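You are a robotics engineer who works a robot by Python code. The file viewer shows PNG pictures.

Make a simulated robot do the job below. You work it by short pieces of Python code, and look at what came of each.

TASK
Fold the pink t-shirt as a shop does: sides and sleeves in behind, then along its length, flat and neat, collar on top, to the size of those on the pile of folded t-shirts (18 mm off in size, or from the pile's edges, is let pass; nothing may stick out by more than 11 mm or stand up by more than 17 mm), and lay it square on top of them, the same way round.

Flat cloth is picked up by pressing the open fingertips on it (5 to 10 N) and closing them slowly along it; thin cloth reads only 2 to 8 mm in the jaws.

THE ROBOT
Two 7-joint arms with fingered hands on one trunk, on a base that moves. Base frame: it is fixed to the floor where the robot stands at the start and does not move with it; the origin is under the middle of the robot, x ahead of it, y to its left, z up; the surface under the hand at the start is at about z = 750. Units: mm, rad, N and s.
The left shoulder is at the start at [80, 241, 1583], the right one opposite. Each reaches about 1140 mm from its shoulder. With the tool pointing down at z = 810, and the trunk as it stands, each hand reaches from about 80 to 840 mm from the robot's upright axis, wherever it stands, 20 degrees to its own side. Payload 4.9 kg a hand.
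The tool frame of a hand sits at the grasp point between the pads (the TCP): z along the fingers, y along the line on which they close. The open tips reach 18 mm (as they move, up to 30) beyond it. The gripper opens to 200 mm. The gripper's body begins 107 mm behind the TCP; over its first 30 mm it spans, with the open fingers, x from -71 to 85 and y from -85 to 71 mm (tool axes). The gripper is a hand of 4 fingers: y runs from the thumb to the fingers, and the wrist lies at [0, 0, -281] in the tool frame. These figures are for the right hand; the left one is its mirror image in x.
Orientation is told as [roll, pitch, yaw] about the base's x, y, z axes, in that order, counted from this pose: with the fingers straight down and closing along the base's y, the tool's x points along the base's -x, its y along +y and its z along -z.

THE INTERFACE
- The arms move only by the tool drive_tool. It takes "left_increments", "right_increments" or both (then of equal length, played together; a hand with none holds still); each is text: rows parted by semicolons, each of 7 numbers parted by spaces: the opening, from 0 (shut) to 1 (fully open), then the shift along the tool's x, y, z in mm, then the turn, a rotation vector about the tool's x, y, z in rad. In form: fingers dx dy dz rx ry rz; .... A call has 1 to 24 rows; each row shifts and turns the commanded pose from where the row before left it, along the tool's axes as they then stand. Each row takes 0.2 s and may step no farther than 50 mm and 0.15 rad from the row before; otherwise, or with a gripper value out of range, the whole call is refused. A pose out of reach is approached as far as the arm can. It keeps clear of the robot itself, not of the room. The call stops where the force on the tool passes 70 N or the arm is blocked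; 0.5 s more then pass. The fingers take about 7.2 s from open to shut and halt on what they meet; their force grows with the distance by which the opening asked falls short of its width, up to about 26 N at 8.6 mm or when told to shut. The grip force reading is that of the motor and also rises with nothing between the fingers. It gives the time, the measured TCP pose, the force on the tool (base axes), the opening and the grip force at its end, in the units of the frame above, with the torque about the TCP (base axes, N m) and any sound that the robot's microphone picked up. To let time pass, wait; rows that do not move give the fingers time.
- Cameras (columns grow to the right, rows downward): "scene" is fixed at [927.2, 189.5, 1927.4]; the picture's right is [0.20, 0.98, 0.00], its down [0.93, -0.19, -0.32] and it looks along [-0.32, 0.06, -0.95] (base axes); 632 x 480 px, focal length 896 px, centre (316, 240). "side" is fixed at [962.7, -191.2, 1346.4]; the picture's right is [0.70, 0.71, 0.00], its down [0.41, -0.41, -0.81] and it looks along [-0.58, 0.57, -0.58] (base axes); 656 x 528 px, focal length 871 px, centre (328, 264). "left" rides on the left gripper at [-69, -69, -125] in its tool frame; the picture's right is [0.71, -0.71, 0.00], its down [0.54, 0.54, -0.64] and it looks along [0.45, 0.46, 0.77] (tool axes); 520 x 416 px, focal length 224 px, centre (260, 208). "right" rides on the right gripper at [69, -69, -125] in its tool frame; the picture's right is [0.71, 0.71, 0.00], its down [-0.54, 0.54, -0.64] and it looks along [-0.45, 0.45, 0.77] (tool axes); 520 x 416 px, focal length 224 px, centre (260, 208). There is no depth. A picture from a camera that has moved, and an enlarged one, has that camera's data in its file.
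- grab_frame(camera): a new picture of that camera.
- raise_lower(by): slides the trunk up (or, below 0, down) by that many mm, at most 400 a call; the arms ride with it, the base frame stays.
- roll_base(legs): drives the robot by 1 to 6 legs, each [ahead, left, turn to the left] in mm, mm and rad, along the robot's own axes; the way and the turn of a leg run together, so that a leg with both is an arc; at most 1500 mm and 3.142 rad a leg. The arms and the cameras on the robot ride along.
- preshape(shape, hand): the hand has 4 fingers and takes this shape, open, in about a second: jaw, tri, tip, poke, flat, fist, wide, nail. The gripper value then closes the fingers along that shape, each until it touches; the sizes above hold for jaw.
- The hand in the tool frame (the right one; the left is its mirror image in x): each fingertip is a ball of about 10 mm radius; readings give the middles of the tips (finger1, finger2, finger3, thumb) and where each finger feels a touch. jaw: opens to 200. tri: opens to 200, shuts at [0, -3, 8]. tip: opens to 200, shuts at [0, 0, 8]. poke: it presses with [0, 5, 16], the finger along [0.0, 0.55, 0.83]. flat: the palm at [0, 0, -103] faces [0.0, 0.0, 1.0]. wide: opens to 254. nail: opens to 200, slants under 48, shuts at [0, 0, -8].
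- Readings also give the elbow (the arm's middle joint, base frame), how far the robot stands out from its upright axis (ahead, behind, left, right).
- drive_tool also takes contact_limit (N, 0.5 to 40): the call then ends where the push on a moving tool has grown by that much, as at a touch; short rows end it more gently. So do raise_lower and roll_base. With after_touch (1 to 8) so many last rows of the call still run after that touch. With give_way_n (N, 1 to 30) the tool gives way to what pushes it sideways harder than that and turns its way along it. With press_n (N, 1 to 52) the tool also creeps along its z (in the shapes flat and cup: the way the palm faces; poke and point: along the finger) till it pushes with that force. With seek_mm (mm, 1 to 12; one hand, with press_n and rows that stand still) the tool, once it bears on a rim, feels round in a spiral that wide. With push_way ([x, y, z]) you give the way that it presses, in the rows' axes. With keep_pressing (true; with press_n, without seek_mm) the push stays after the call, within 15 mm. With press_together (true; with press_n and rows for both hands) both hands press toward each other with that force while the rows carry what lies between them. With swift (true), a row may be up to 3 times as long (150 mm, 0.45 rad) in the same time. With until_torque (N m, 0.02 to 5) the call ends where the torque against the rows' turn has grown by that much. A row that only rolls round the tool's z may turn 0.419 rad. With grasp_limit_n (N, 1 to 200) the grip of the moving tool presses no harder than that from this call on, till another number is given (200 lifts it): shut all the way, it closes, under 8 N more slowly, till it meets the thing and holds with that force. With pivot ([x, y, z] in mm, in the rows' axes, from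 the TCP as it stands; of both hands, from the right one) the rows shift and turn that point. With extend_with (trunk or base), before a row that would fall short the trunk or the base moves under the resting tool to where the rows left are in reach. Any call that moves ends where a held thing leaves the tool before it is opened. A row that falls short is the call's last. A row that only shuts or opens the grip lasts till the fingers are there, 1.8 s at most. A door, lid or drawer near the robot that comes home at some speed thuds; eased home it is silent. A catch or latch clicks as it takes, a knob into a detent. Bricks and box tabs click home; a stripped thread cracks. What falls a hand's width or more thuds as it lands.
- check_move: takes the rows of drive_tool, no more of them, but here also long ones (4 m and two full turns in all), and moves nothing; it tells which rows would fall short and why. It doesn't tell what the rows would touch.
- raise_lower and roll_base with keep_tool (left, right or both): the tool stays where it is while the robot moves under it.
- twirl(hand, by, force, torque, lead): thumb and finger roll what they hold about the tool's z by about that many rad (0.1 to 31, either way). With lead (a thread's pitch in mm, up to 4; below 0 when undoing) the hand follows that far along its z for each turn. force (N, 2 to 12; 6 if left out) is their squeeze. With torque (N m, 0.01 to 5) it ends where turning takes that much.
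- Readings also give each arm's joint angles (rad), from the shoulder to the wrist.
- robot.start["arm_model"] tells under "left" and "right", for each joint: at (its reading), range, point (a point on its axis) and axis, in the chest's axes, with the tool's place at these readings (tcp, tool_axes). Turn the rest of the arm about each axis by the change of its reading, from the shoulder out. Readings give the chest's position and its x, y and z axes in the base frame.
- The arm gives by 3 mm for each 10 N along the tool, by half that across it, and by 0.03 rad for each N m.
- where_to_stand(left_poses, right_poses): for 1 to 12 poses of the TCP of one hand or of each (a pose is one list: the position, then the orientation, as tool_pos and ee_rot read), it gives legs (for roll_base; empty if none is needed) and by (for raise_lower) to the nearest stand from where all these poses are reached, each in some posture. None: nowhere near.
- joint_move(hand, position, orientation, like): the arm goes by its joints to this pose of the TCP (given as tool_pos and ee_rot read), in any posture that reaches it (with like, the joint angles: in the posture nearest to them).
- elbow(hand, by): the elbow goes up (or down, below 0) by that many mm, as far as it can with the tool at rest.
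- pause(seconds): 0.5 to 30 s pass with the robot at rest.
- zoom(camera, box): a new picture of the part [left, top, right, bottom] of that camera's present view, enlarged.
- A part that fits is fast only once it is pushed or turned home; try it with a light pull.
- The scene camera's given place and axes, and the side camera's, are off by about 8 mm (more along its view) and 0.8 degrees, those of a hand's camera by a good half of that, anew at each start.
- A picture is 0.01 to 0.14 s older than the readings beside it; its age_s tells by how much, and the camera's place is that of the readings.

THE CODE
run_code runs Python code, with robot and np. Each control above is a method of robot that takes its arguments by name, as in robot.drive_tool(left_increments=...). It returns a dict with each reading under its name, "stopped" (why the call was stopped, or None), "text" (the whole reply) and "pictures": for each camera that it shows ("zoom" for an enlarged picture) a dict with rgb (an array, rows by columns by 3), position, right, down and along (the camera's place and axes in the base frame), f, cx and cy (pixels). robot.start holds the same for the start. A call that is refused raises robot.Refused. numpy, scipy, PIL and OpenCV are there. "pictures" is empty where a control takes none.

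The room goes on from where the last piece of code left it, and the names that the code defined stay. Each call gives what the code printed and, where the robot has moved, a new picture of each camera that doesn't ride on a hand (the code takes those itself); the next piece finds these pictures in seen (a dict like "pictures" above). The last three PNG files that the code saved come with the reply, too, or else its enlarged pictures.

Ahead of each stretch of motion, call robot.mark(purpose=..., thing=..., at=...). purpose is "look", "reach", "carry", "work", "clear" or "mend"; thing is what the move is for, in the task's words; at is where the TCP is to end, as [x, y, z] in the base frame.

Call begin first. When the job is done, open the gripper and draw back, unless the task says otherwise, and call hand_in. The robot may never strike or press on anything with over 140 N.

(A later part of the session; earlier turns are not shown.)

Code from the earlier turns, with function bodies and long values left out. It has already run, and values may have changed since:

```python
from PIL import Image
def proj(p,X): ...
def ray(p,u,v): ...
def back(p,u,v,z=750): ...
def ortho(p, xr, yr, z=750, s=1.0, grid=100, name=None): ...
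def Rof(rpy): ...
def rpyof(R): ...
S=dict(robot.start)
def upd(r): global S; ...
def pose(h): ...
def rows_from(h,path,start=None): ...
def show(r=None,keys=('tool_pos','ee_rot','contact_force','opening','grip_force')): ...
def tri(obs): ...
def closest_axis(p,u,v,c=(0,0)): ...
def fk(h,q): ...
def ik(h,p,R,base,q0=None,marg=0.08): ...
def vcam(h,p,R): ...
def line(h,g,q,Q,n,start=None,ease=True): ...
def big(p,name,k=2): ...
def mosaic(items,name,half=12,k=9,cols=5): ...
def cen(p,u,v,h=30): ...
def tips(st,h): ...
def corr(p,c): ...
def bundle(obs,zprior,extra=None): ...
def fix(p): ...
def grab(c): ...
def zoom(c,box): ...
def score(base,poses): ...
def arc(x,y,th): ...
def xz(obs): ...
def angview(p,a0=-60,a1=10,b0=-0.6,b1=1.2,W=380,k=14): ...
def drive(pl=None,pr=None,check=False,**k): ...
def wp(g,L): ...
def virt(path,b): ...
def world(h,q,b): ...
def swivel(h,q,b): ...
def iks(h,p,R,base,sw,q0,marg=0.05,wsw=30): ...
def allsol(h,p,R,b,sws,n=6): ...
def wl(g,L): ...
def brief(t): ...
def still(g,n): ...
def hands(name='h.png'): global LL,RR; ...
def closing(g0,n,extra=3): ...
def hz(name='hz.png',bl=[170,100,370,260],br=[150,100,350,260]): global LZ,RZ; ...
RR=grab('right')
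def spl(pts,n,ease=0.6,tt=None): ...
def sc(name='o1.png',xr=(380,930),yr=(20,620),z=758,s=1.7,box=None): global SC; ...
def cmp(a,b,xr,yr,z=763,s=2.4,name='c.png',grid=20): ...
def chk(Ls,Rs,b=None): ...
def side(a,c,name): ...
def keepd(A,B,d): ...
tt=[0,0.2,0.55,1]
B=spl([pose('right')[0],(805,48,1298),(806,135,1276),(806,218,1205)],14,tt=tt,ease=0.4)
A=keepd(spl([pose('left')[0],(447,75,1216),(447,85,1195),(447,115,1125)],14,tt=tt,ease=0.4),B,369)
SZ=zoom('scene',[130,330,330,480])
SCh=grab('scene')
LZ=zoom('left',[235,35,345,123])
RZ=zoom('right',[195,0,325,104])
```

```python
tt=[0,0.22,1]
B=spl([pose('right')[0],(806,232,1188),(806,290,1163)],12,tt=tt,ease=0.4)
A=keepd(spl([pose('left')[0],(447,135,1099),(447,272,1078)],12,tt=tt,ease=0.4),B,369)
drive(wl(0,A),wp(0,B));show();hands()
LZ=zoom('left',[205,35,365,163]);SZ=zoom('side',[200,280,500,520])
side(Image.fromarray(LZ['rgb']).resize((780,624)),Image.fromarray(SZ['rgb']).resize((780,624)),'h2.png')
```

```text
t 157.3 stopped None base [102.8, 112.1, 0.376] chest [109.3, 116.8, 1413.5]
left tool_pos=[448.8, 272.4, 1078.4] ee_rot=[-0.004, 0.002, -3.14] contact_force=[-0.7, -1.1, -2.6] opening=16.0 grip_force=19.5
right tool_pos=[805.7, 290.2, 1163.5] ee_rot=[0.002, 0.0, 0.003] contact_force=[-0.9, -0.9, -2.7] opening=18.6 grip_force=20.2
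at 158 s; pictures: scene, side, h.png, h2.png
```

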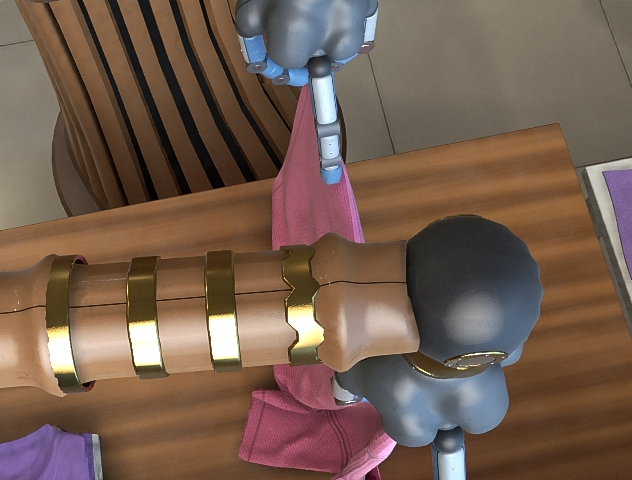

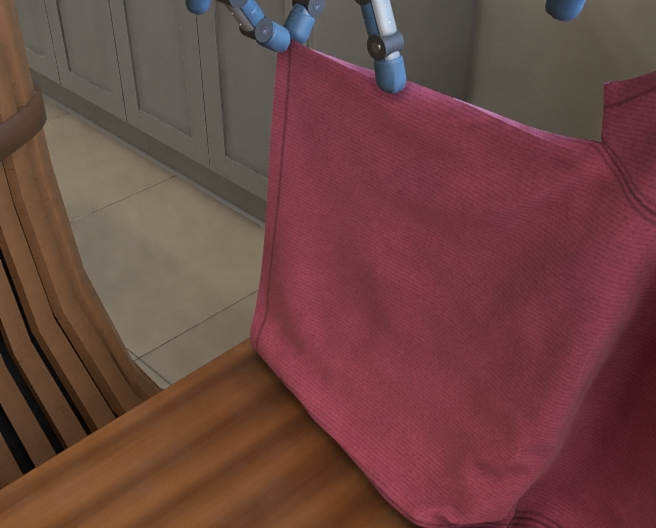

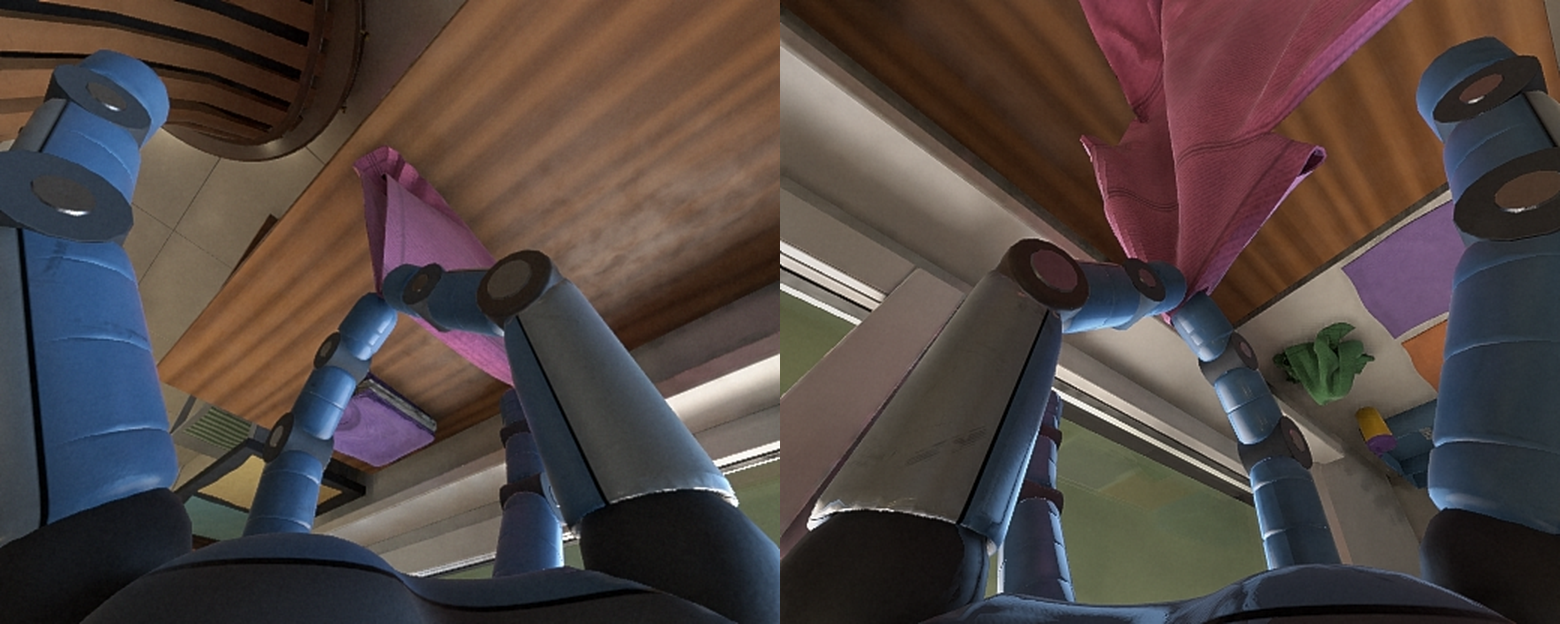

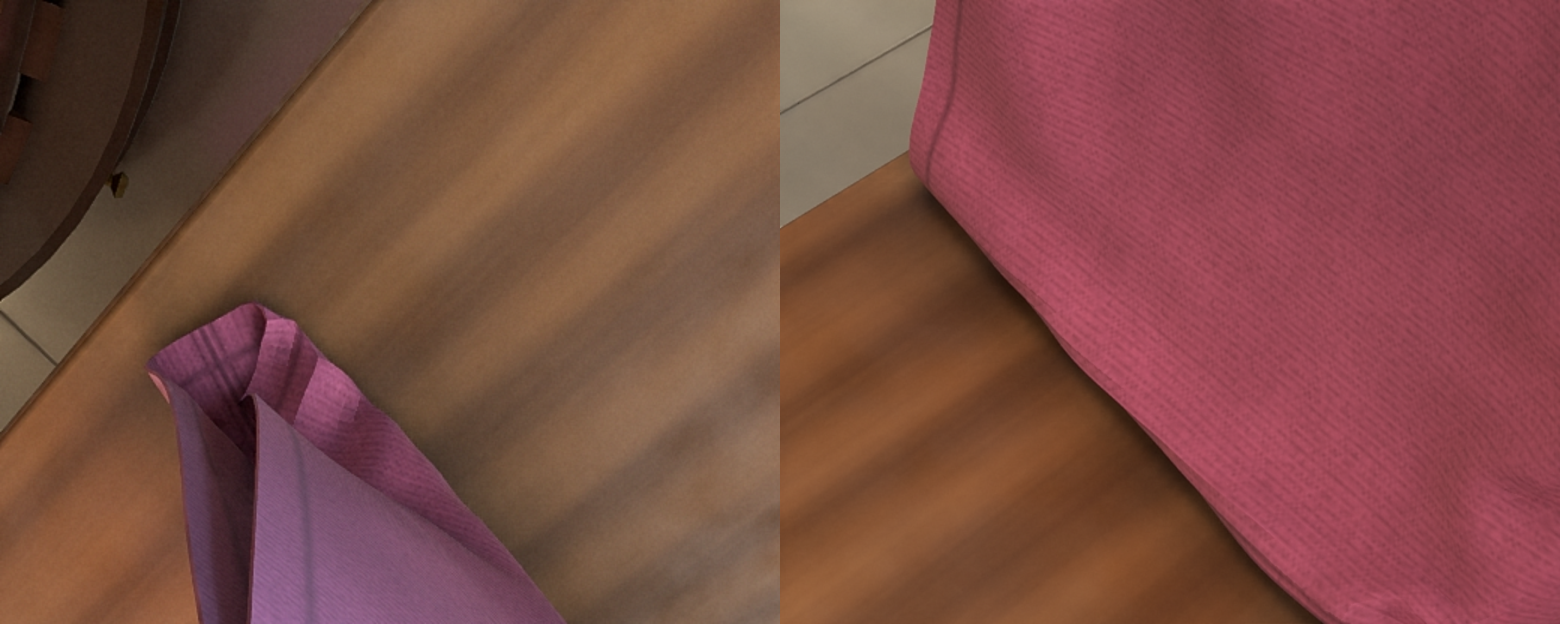

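```python
B=spl([pose('right')[0],(806,338,1166)],6,ease=0.4)
A=keepd(spl([pose('left')[0],(447,332,1082)],6,ease=0.4),B,369)
drive(wl(0,A),wp(0,B));show();hands()
LZ=zoom('left',[185,55,345,183]);SZ=zoom('side',[200,280,500,520])
side(Image.fromarray(LZ['rgb']).resize((780,624)),Image.fromarray(SZ['rgb']).resize((780,624)),'h2.png')
```

```text
t 160.3 stopped None base [102.8, 112.1, 0.376] chest [109.1, 117.4, 1408.9]
left tool_pos=[447.0, 331.1, 1081.5] ee_rot=[0.002, 0.0, 3.136] contact_force=[0.3, 0.3, 0.9] opening=16.0 grip_force=19.6
right tool_pos=[807.4, 337.6, 1165.4] ee_rot=[0.002, 0.0, 0.003] contact_force=[-1.5, -1.6, -2.1] opening=18.6 grip_force=19.8
at 161 s; pictures: scene, side, h.png, h2.png
```

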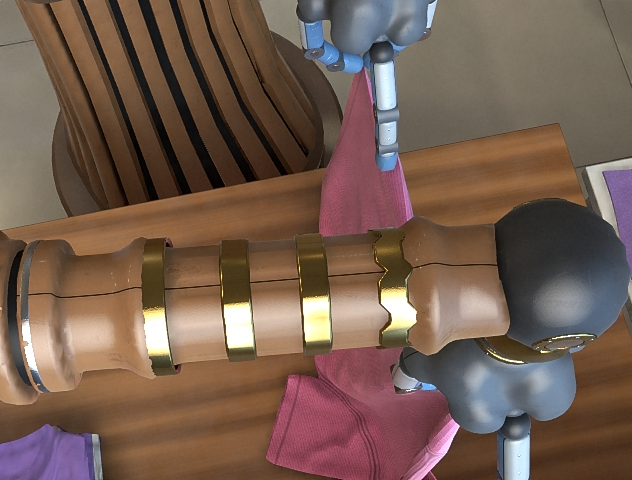

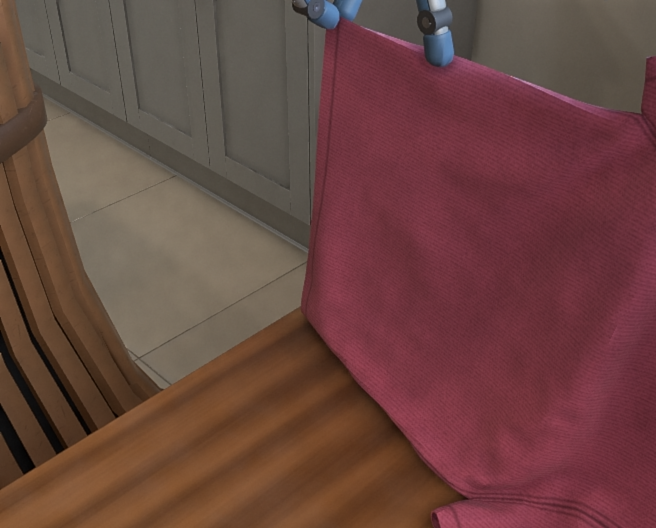

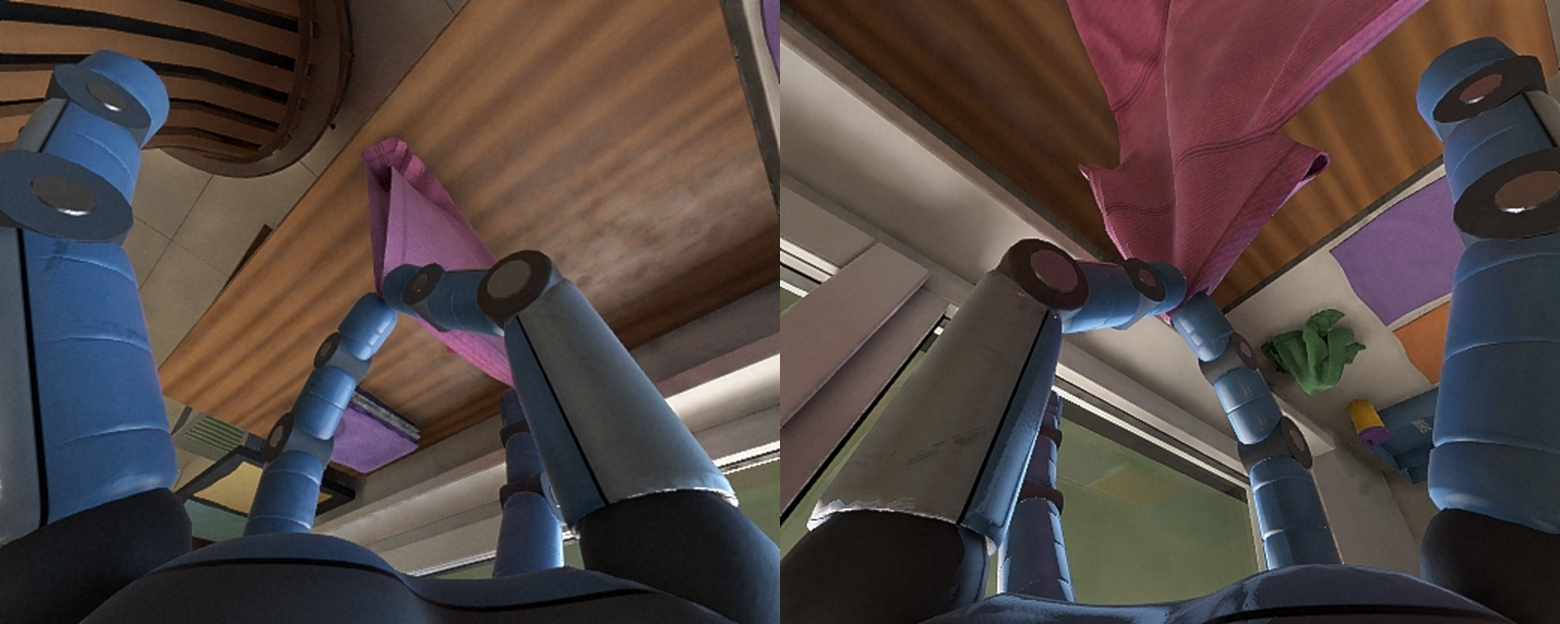

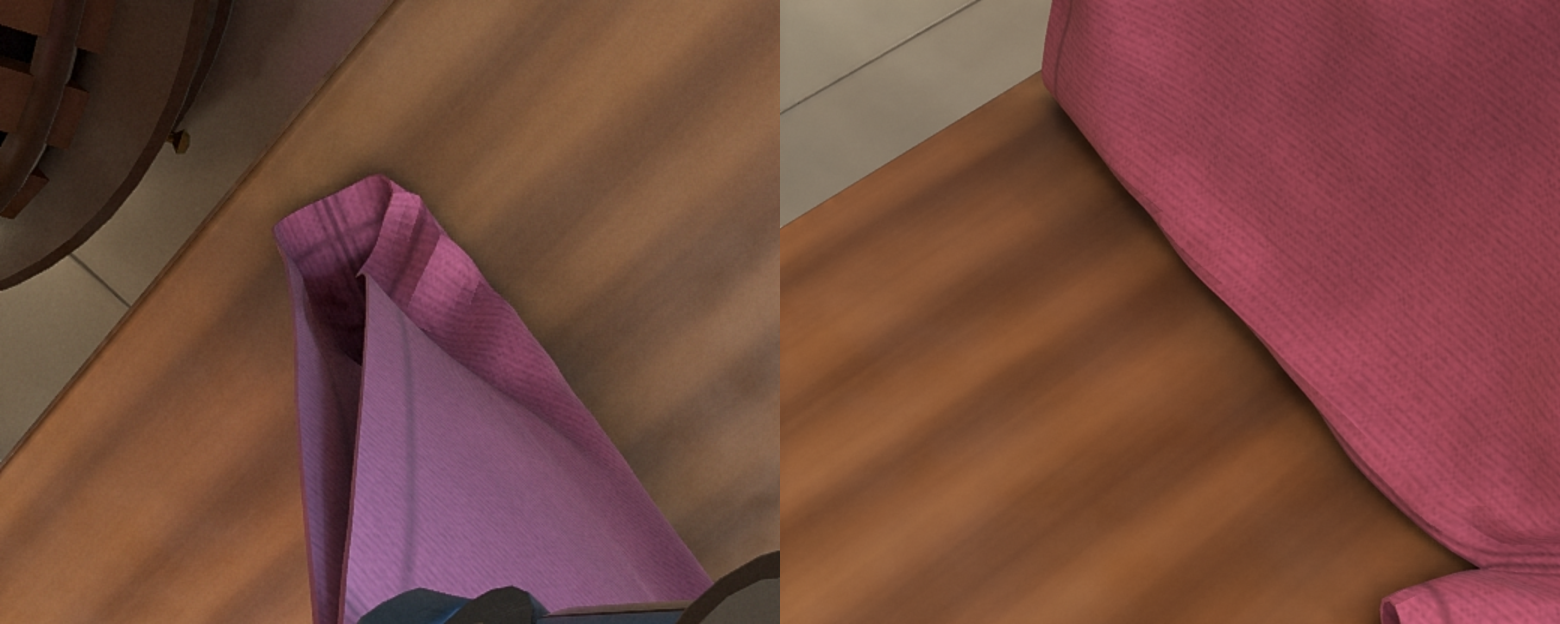

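```python
robot.mark(purpose='mend',thing='pink t-shirt, lay it flat face down',at=[807,575,940])
r=upd(robot.roll_base(legs=[arc(100,300,0.379)],keep_tool='both'));show()
B=spl([pose('right')[0],(807,455,1055),(807,578,935)],14,ease=0.5)
A=keepd(spl([pose('left')[0],(447,438,968),(447,560,848)],14,ease=0.5),B,369)
t=brief(drive(wl(0,A),wp(0,B),check=True));print(t)
if t==['every row is in reach']:
    drive(wl(0,A),wp(0,B));show();hands();sc(yr=(100,700))
```

```text
t 165.6 stopped None base [97.4, 306.7, 0.374] chest [107.2, 303.2, 1409.2]
left tool_pos=[447.7, 328.6, 1081.4] ee_rot=[0.0, 0.0, 3.135] contact_force=[0.2, 0.5, -0.2] opening=16.0 grip_force=19.9
right tool_pos=[808.3, 333.6, 1165.0] ee_rot=[0.0, 0.0, -0.004] contact_force=[-1.1, -0.4, -2.4] opening=18.6 grip_force=19.7
['every row is in reach']
t 168.9 stopped None base [97.4, 306.7, 0.374] chest [106.5, 306.9, 1407.9]
left tool_pos=[448.0, 561.5, 847.6] ee_rot=[0.004, -0.002, -3.14] contact_force=[0.7, 0.5, -1.1] opening=16.0 grip_force=20.0
right tool_pos=[806.0, 580.4, 934.7] ee_rot=[-0.002, 0.002, -0.004] contact_force=[-0.5, -1.0, -1.0] opening=18.6 grip_force=20.1
at 169 s; pictures: scene, side, h.png, o1.png
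```

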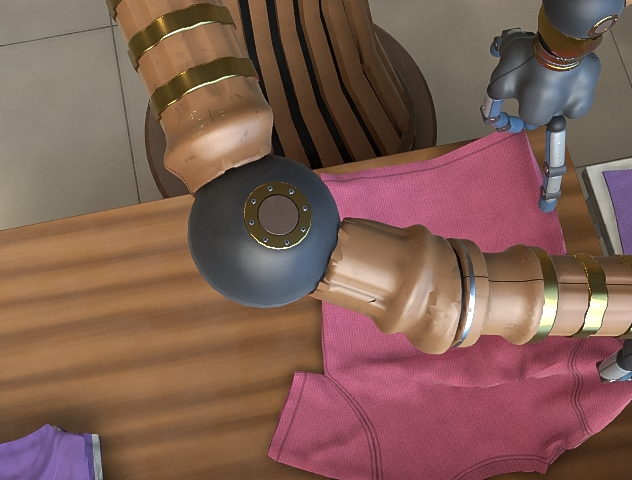

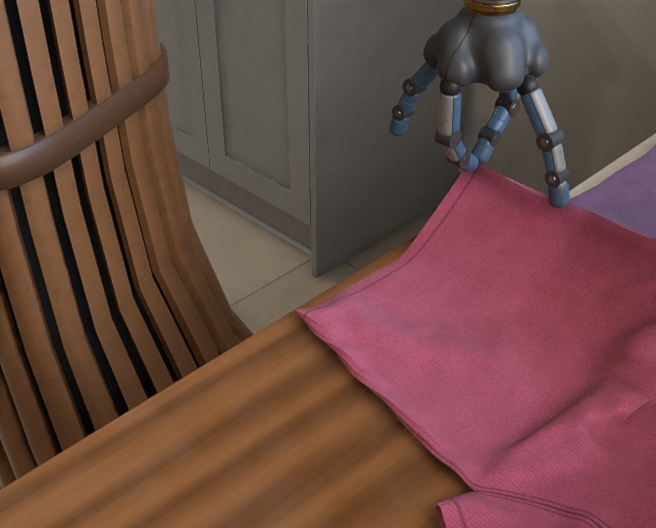

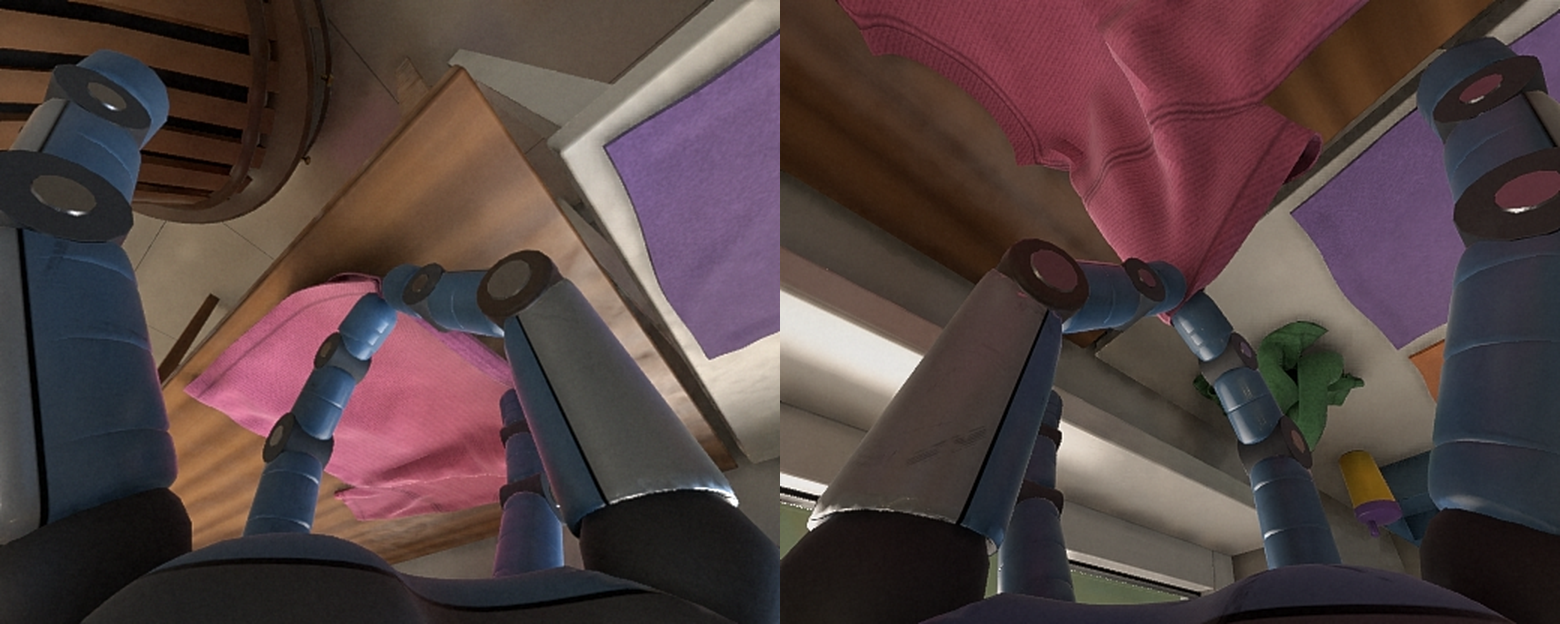

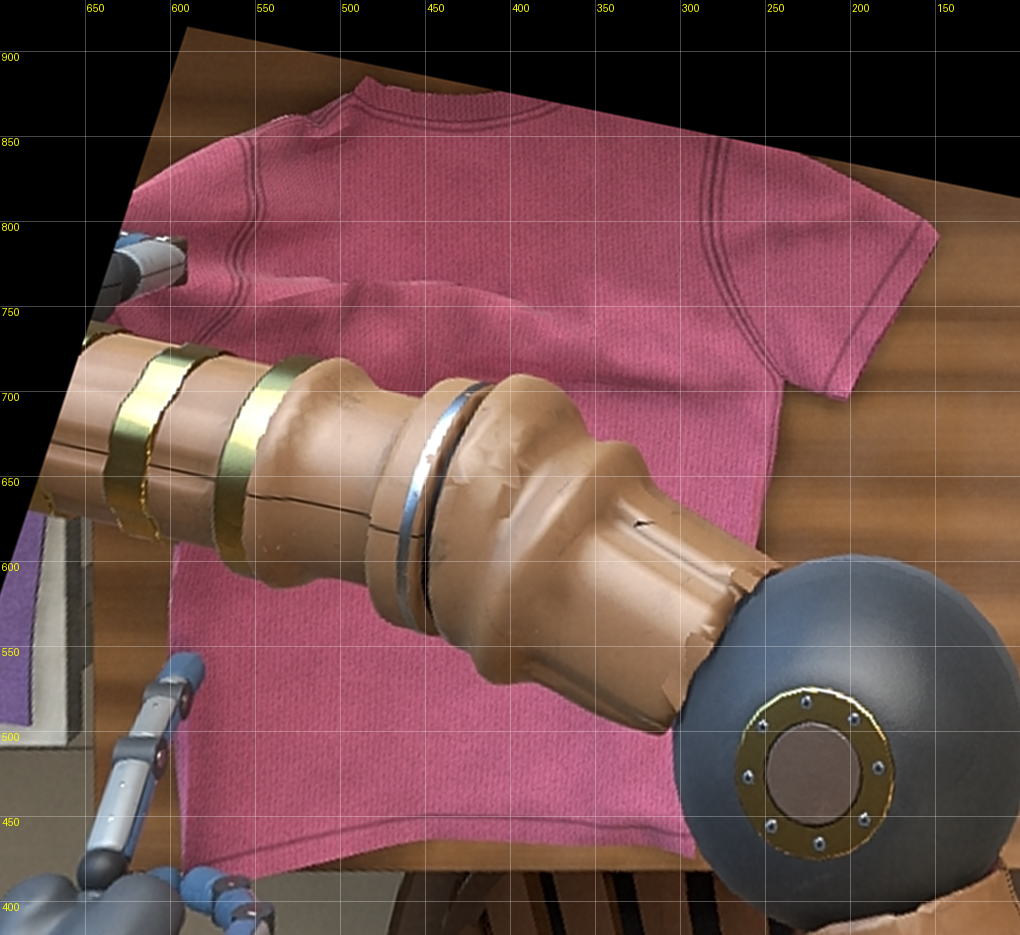

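```python
LZ=zoom('left',[110,170,270,298]);big(LZ,'l.png')
LZ2=zoom('left',[112,225,172,273]);big(LZ2,'l2.png',1)
SZ=zoom('side',[280,270,520,462]);big(SZ,'s.png',1)
```

```text
at 169 s; pictures: l.png, l2.png, s.png
```

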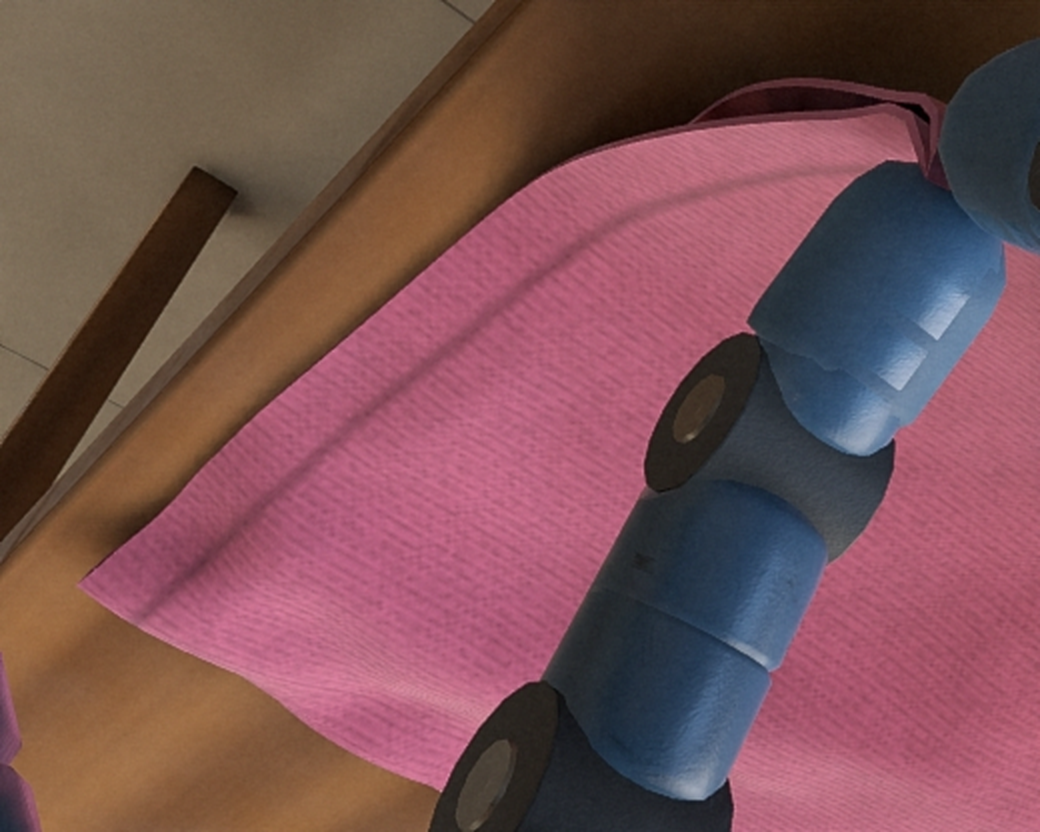

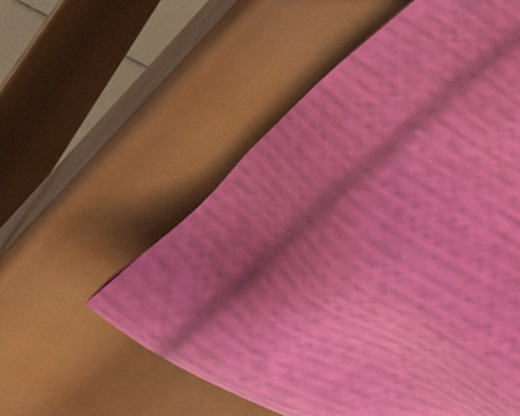

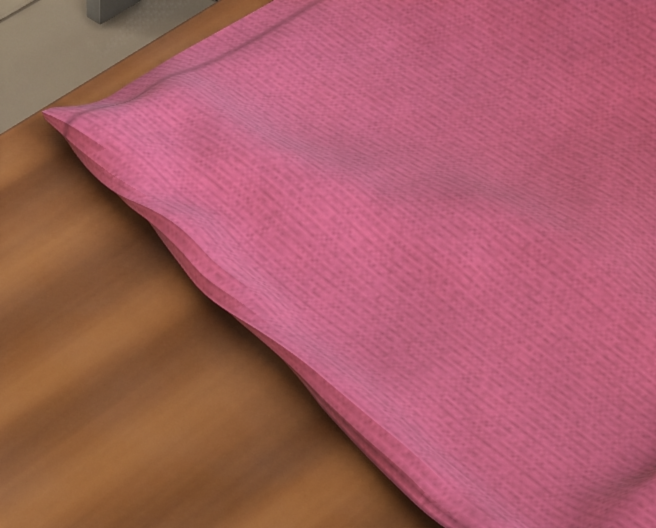

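```python
robot.mark(purpose='mend',thing='pink t-shirt, lay it flat face down',at=[806,668,792])
n=9
B=spl([pose('right')[0],(807,632,858),(808,668,792)],n,ease=0.6);A=spl([pose('left')[0],(447,595,805),(446,610,777)],n,ease=0.6)
pr=[(0,B[i],Rof([0.22*(i+1)/n,0,0])) for i in range(n)];pl=wl(0,A)
for g,dy,z,rl in [(0.07,1,792,.22),(0.13,2,794,.22),(0.15,2,802,.2),(0.15,-4,822,.15),(0.15,-25,845,.08),(0.15,-60,858,0.03),(0.15,-90,860,0)]:
    pr.append((g,np.array([808,668+dy,z]),Rof([rl,0,0])));pl.append(pl[-1])
t=brief(drive(pl,pr,check=True));print(t)
if t==['every row is in reach']:
    drive(pl,pr);show();hands();sc(yr=(100,700))
    ortho(fix(RR),(600,960),(380,760),z=758,s=2.4,grid=50,name='o2.png')
```

```text
['every row is in reach']
t 173.1 stopped None base [97.4, 306.6, 0.374] chest [106.4, 306.3, 1409.7]
left tool_pos=[446.3, 609.8, 777.3] ee_rot=[-0.004, 0.007, -3.14] contact_force=[-0.5, -0.1, -0.9] opening=16.0 grip_force=19.4
right tool_pos=[808.8, 577.2, 860.2] ee_rot=[0.005, -0.004, 0.005] contact_force=[-0.8, -1.7, -1.4] opening=31.2 grip_force=0.1
at 173 s; pictures: scene, side, h.png, o1.png, o2.png
```

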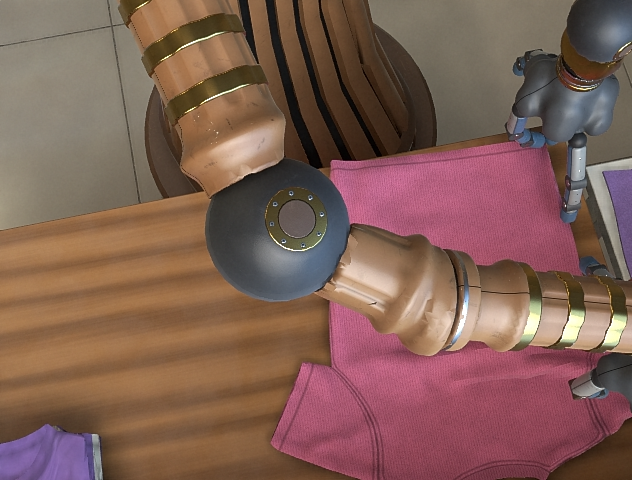

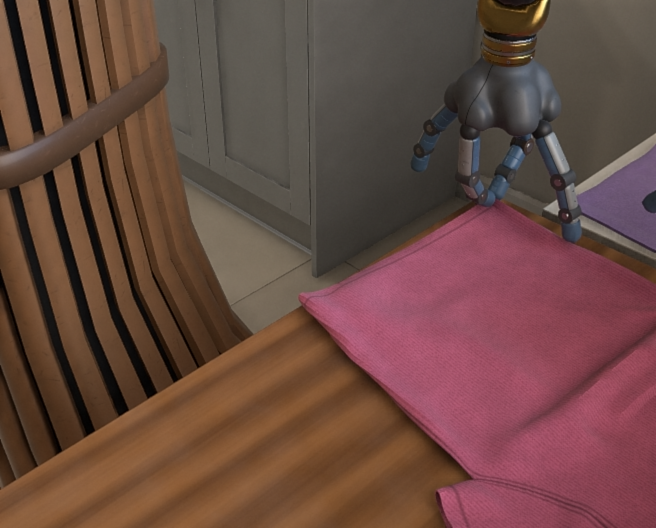

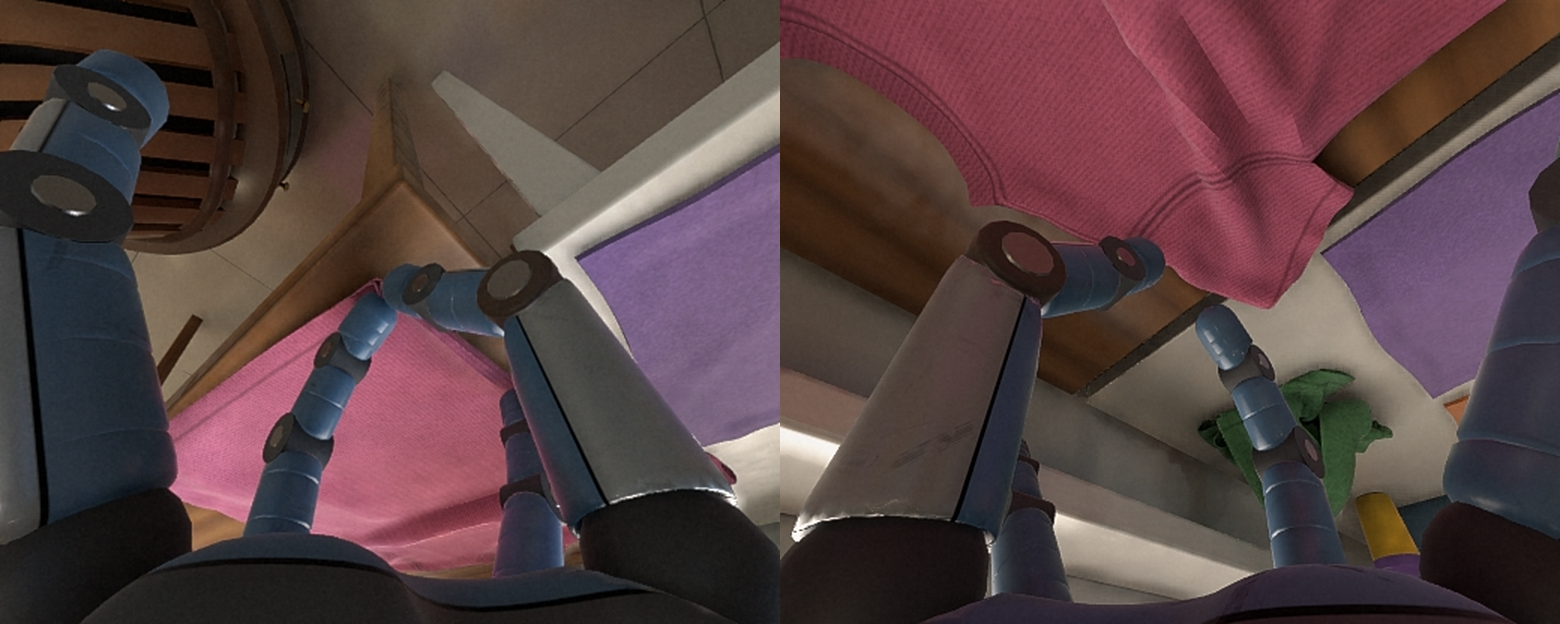

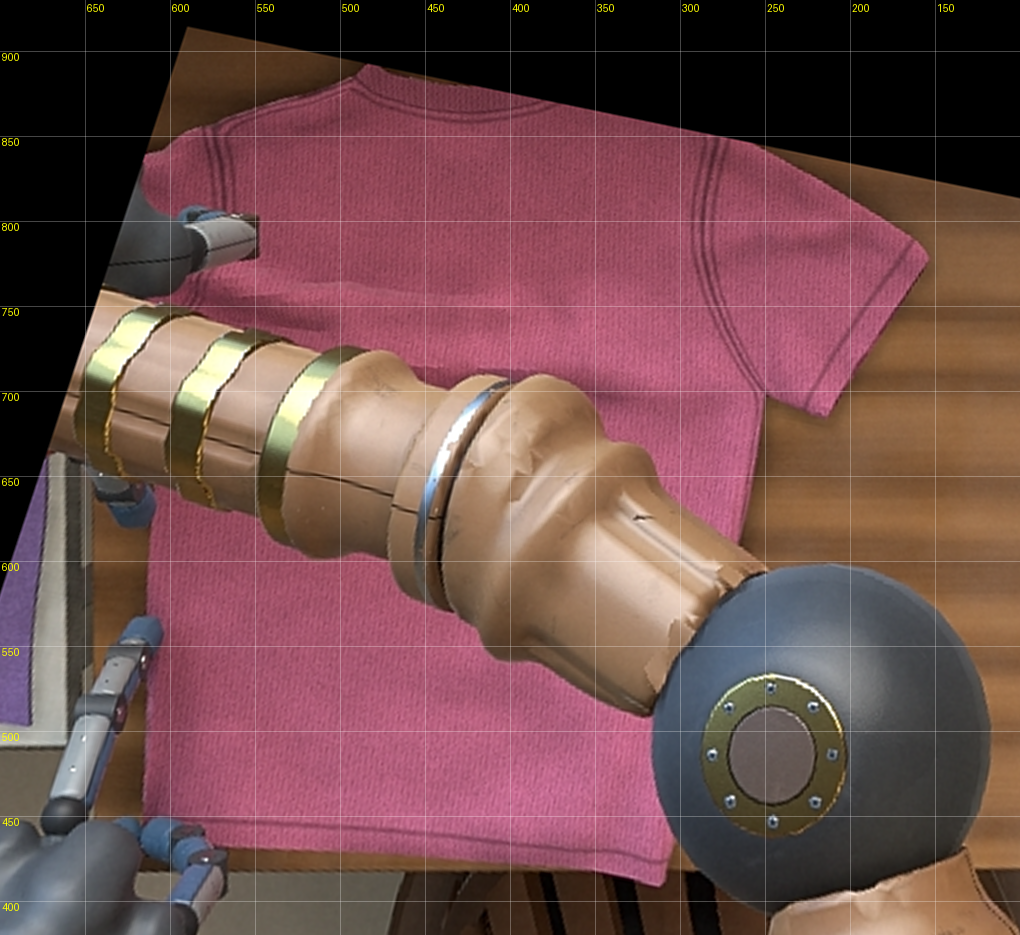

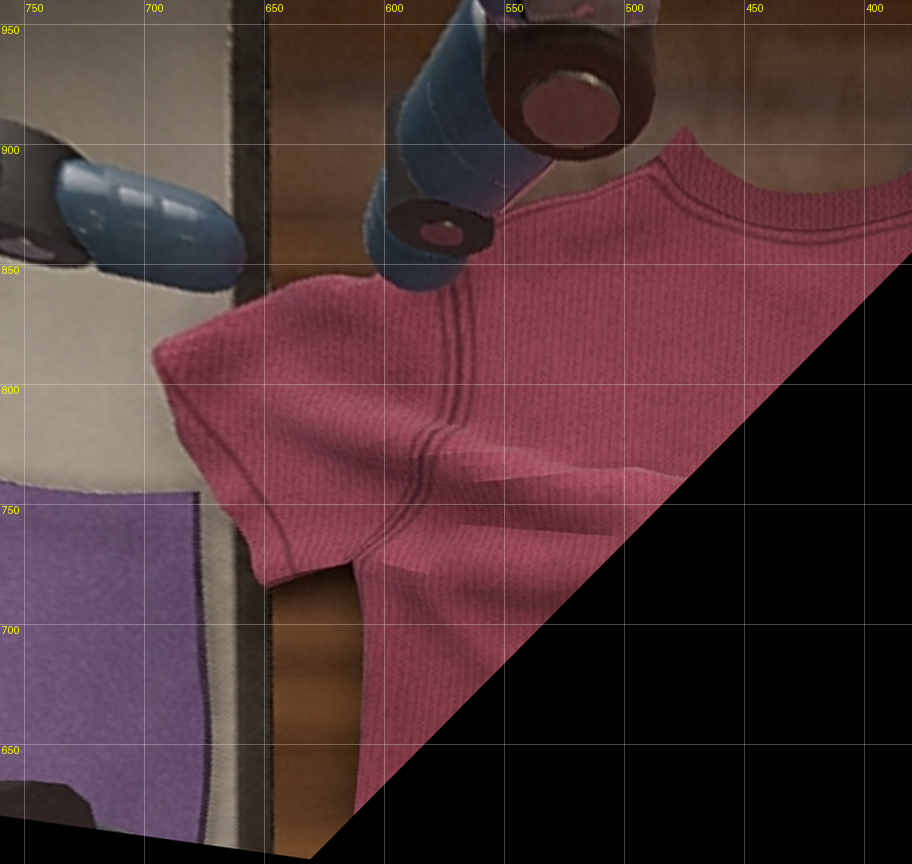

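```python
show()
p=grab('scene'); q=grab('side')
side(p,q,'a.png') if False else None
from PIL import Image
Image.fromarray(p['rgb']).resize((1264,960)).save('s1.png')
Image.fromarray(q['rgb']).resize((1312,1056)).save('s2.png')
```

```text
t 173.1 stopped None base [97.4, 306.6, 0.374] chest [106.4, 306.3, 1409.7]
left tool_pos=[446.3, 609.8, 777.3] ee_rot=[-0.004, 0.007, -3.14] contact_force=[-0.5, -0.1, -0.9] opening=16.0 grip_force=19.4
right tool_pos=[808.8, 577.2, 860.2] ee_rot=[0.005, -0.004, 0.005] contact_force=[-0.8, -1.7, -1.4] opening=31.2 grip_force=0.1
at 173 s; pictures: s1.png, s2.png
```

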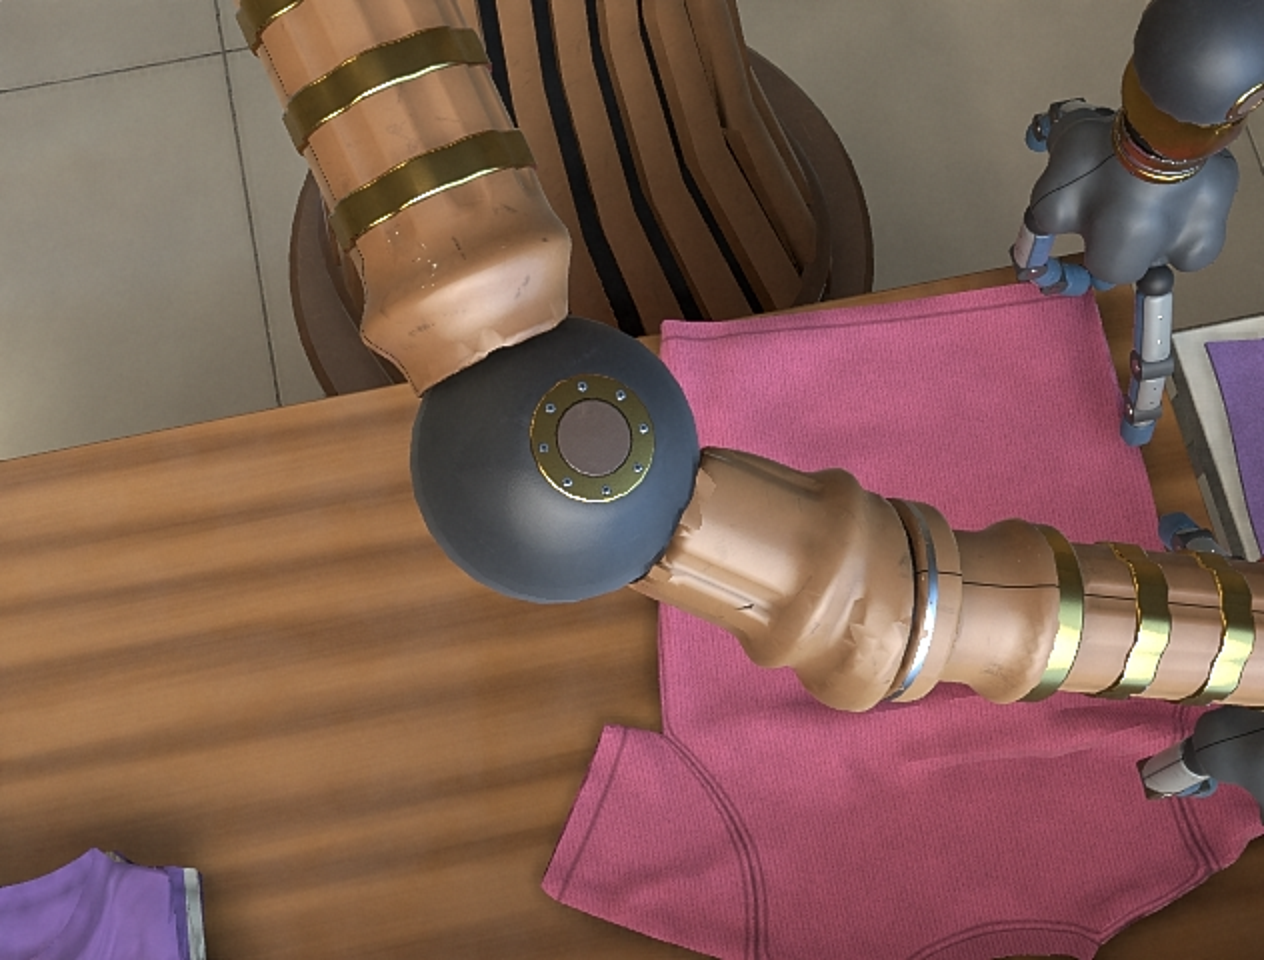

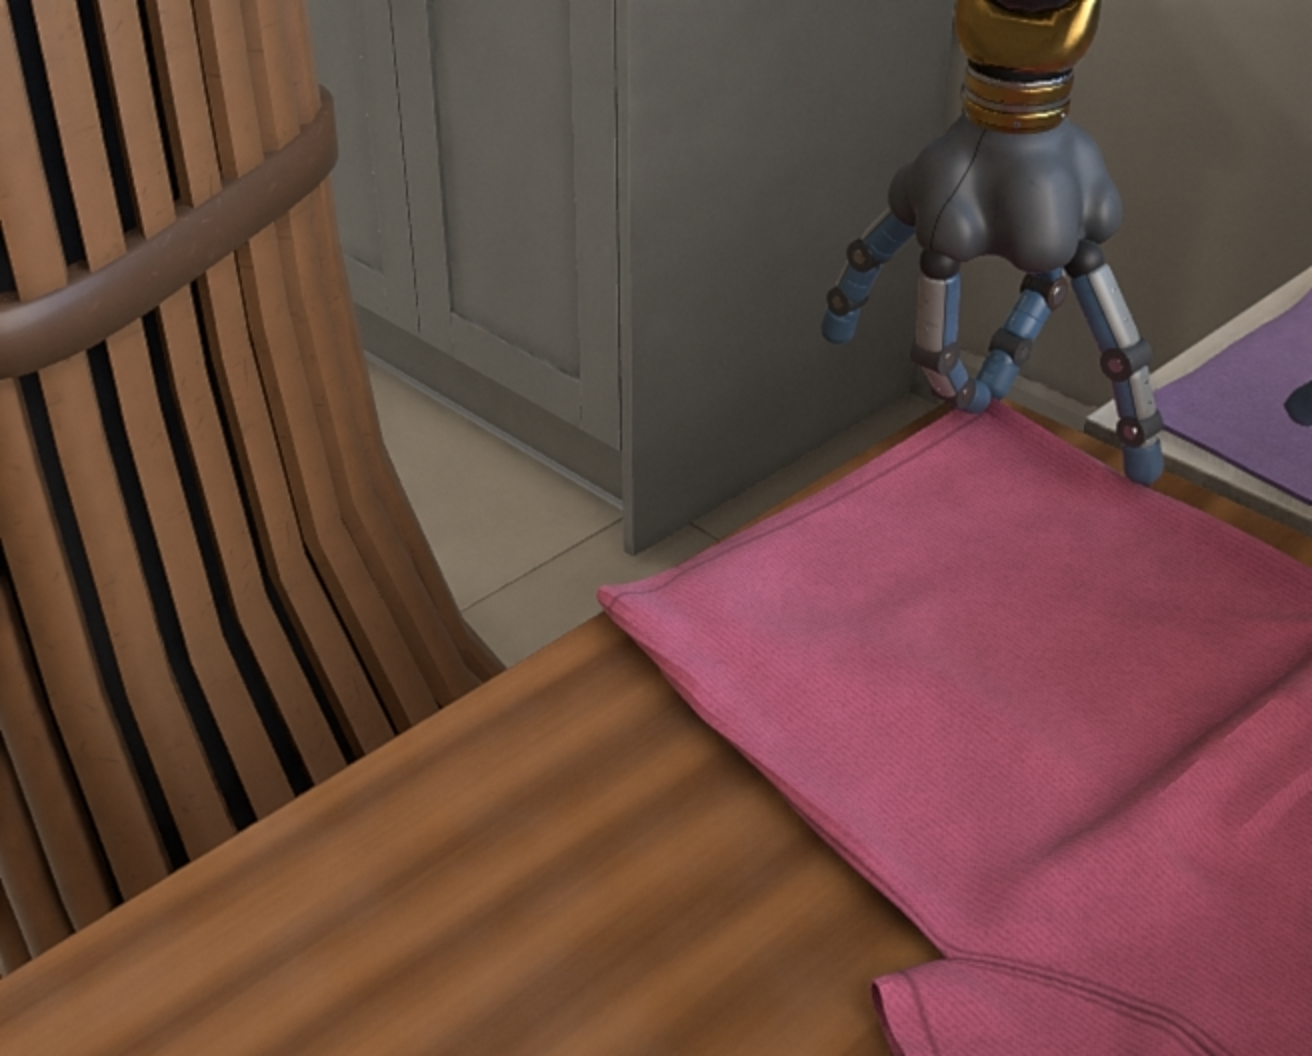

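```python
hands('h.png')
o=ortho(fix(RR),(600,1000),(300,720),z=760,s=2.2,grid=50,name='o1.png')
print(tips(S,'right'), tips(S,'left'))
```

```text
[array([662.14873778, 576.59973702, 873.01432685]), array([809.60586475, 602.64602971, 851.93077064]), array([955.14603625, 577.56573573, 873.98382786]), array([809.05325852, 553.44376666, 851.5815757 ])] [array([331.4449218 , 609.64107546, 770.49590157]), array([446.42851032, 601.70905919, 775.06837237]), array([561.73968675, 610.00825555, 772.00799165]), array([445.7145294 , 619.4162029 , 773.03433874])]
at 173 s; pictures: h.png, o1.png
```

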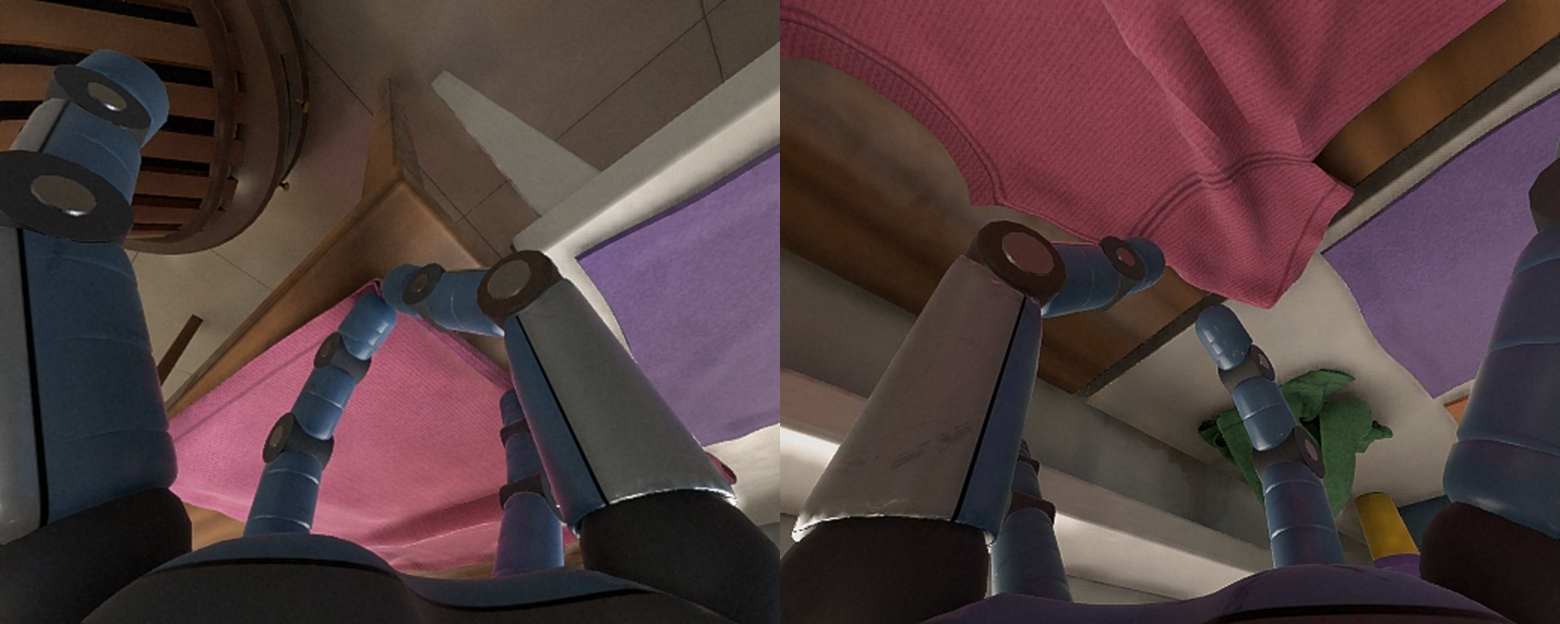

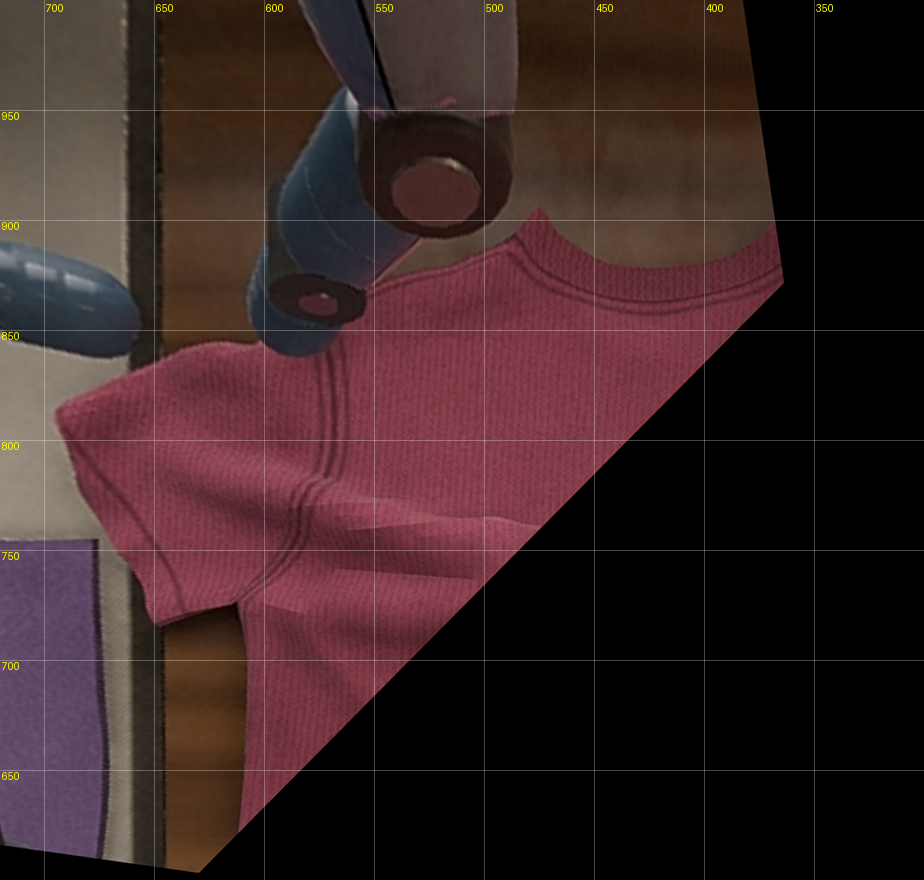

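```python
g=0.15
robot.mark(purpose='work',thing='pink t-shirt (smooth the ruck at the shoulder)',at=[856,541,770])
P=list(spl([[809,577,860],[814,552,805],[816,545,774]],6))+[[816,545,770.3],[816,545,769.8]]+list(spl([[816,545,769.8],[856,541,769.8]],7))
r=drive(pr=wp(g,P))
show()
hands('h.png')
o=ortho(fix(RR),(600,1000),(300,720),z=760,s=2.2,grid=50,name='o1.png')
```

```text
t 176.4 stopped None base [97.4, 306.7, 0.374] chest [105.9, 306.6, 1409.3]
left tool_pos=[446.5, 609.9, 777.5] ee_rot=[-0.004, 0.007, -3.14] contact_force=[-0.2, -0.9, -1.3] opening=16.0 grip_force=19.5
right tool_pos=[854.7, 541.5, 770.9] ee_rot=[-0.005, 0.004, 0.005] contact_force=[-2.9, -1.0, 1.2] opening=30.2 grip_force=0.1
at 176 s; pictures: scene, side, h.png, o1.png
```

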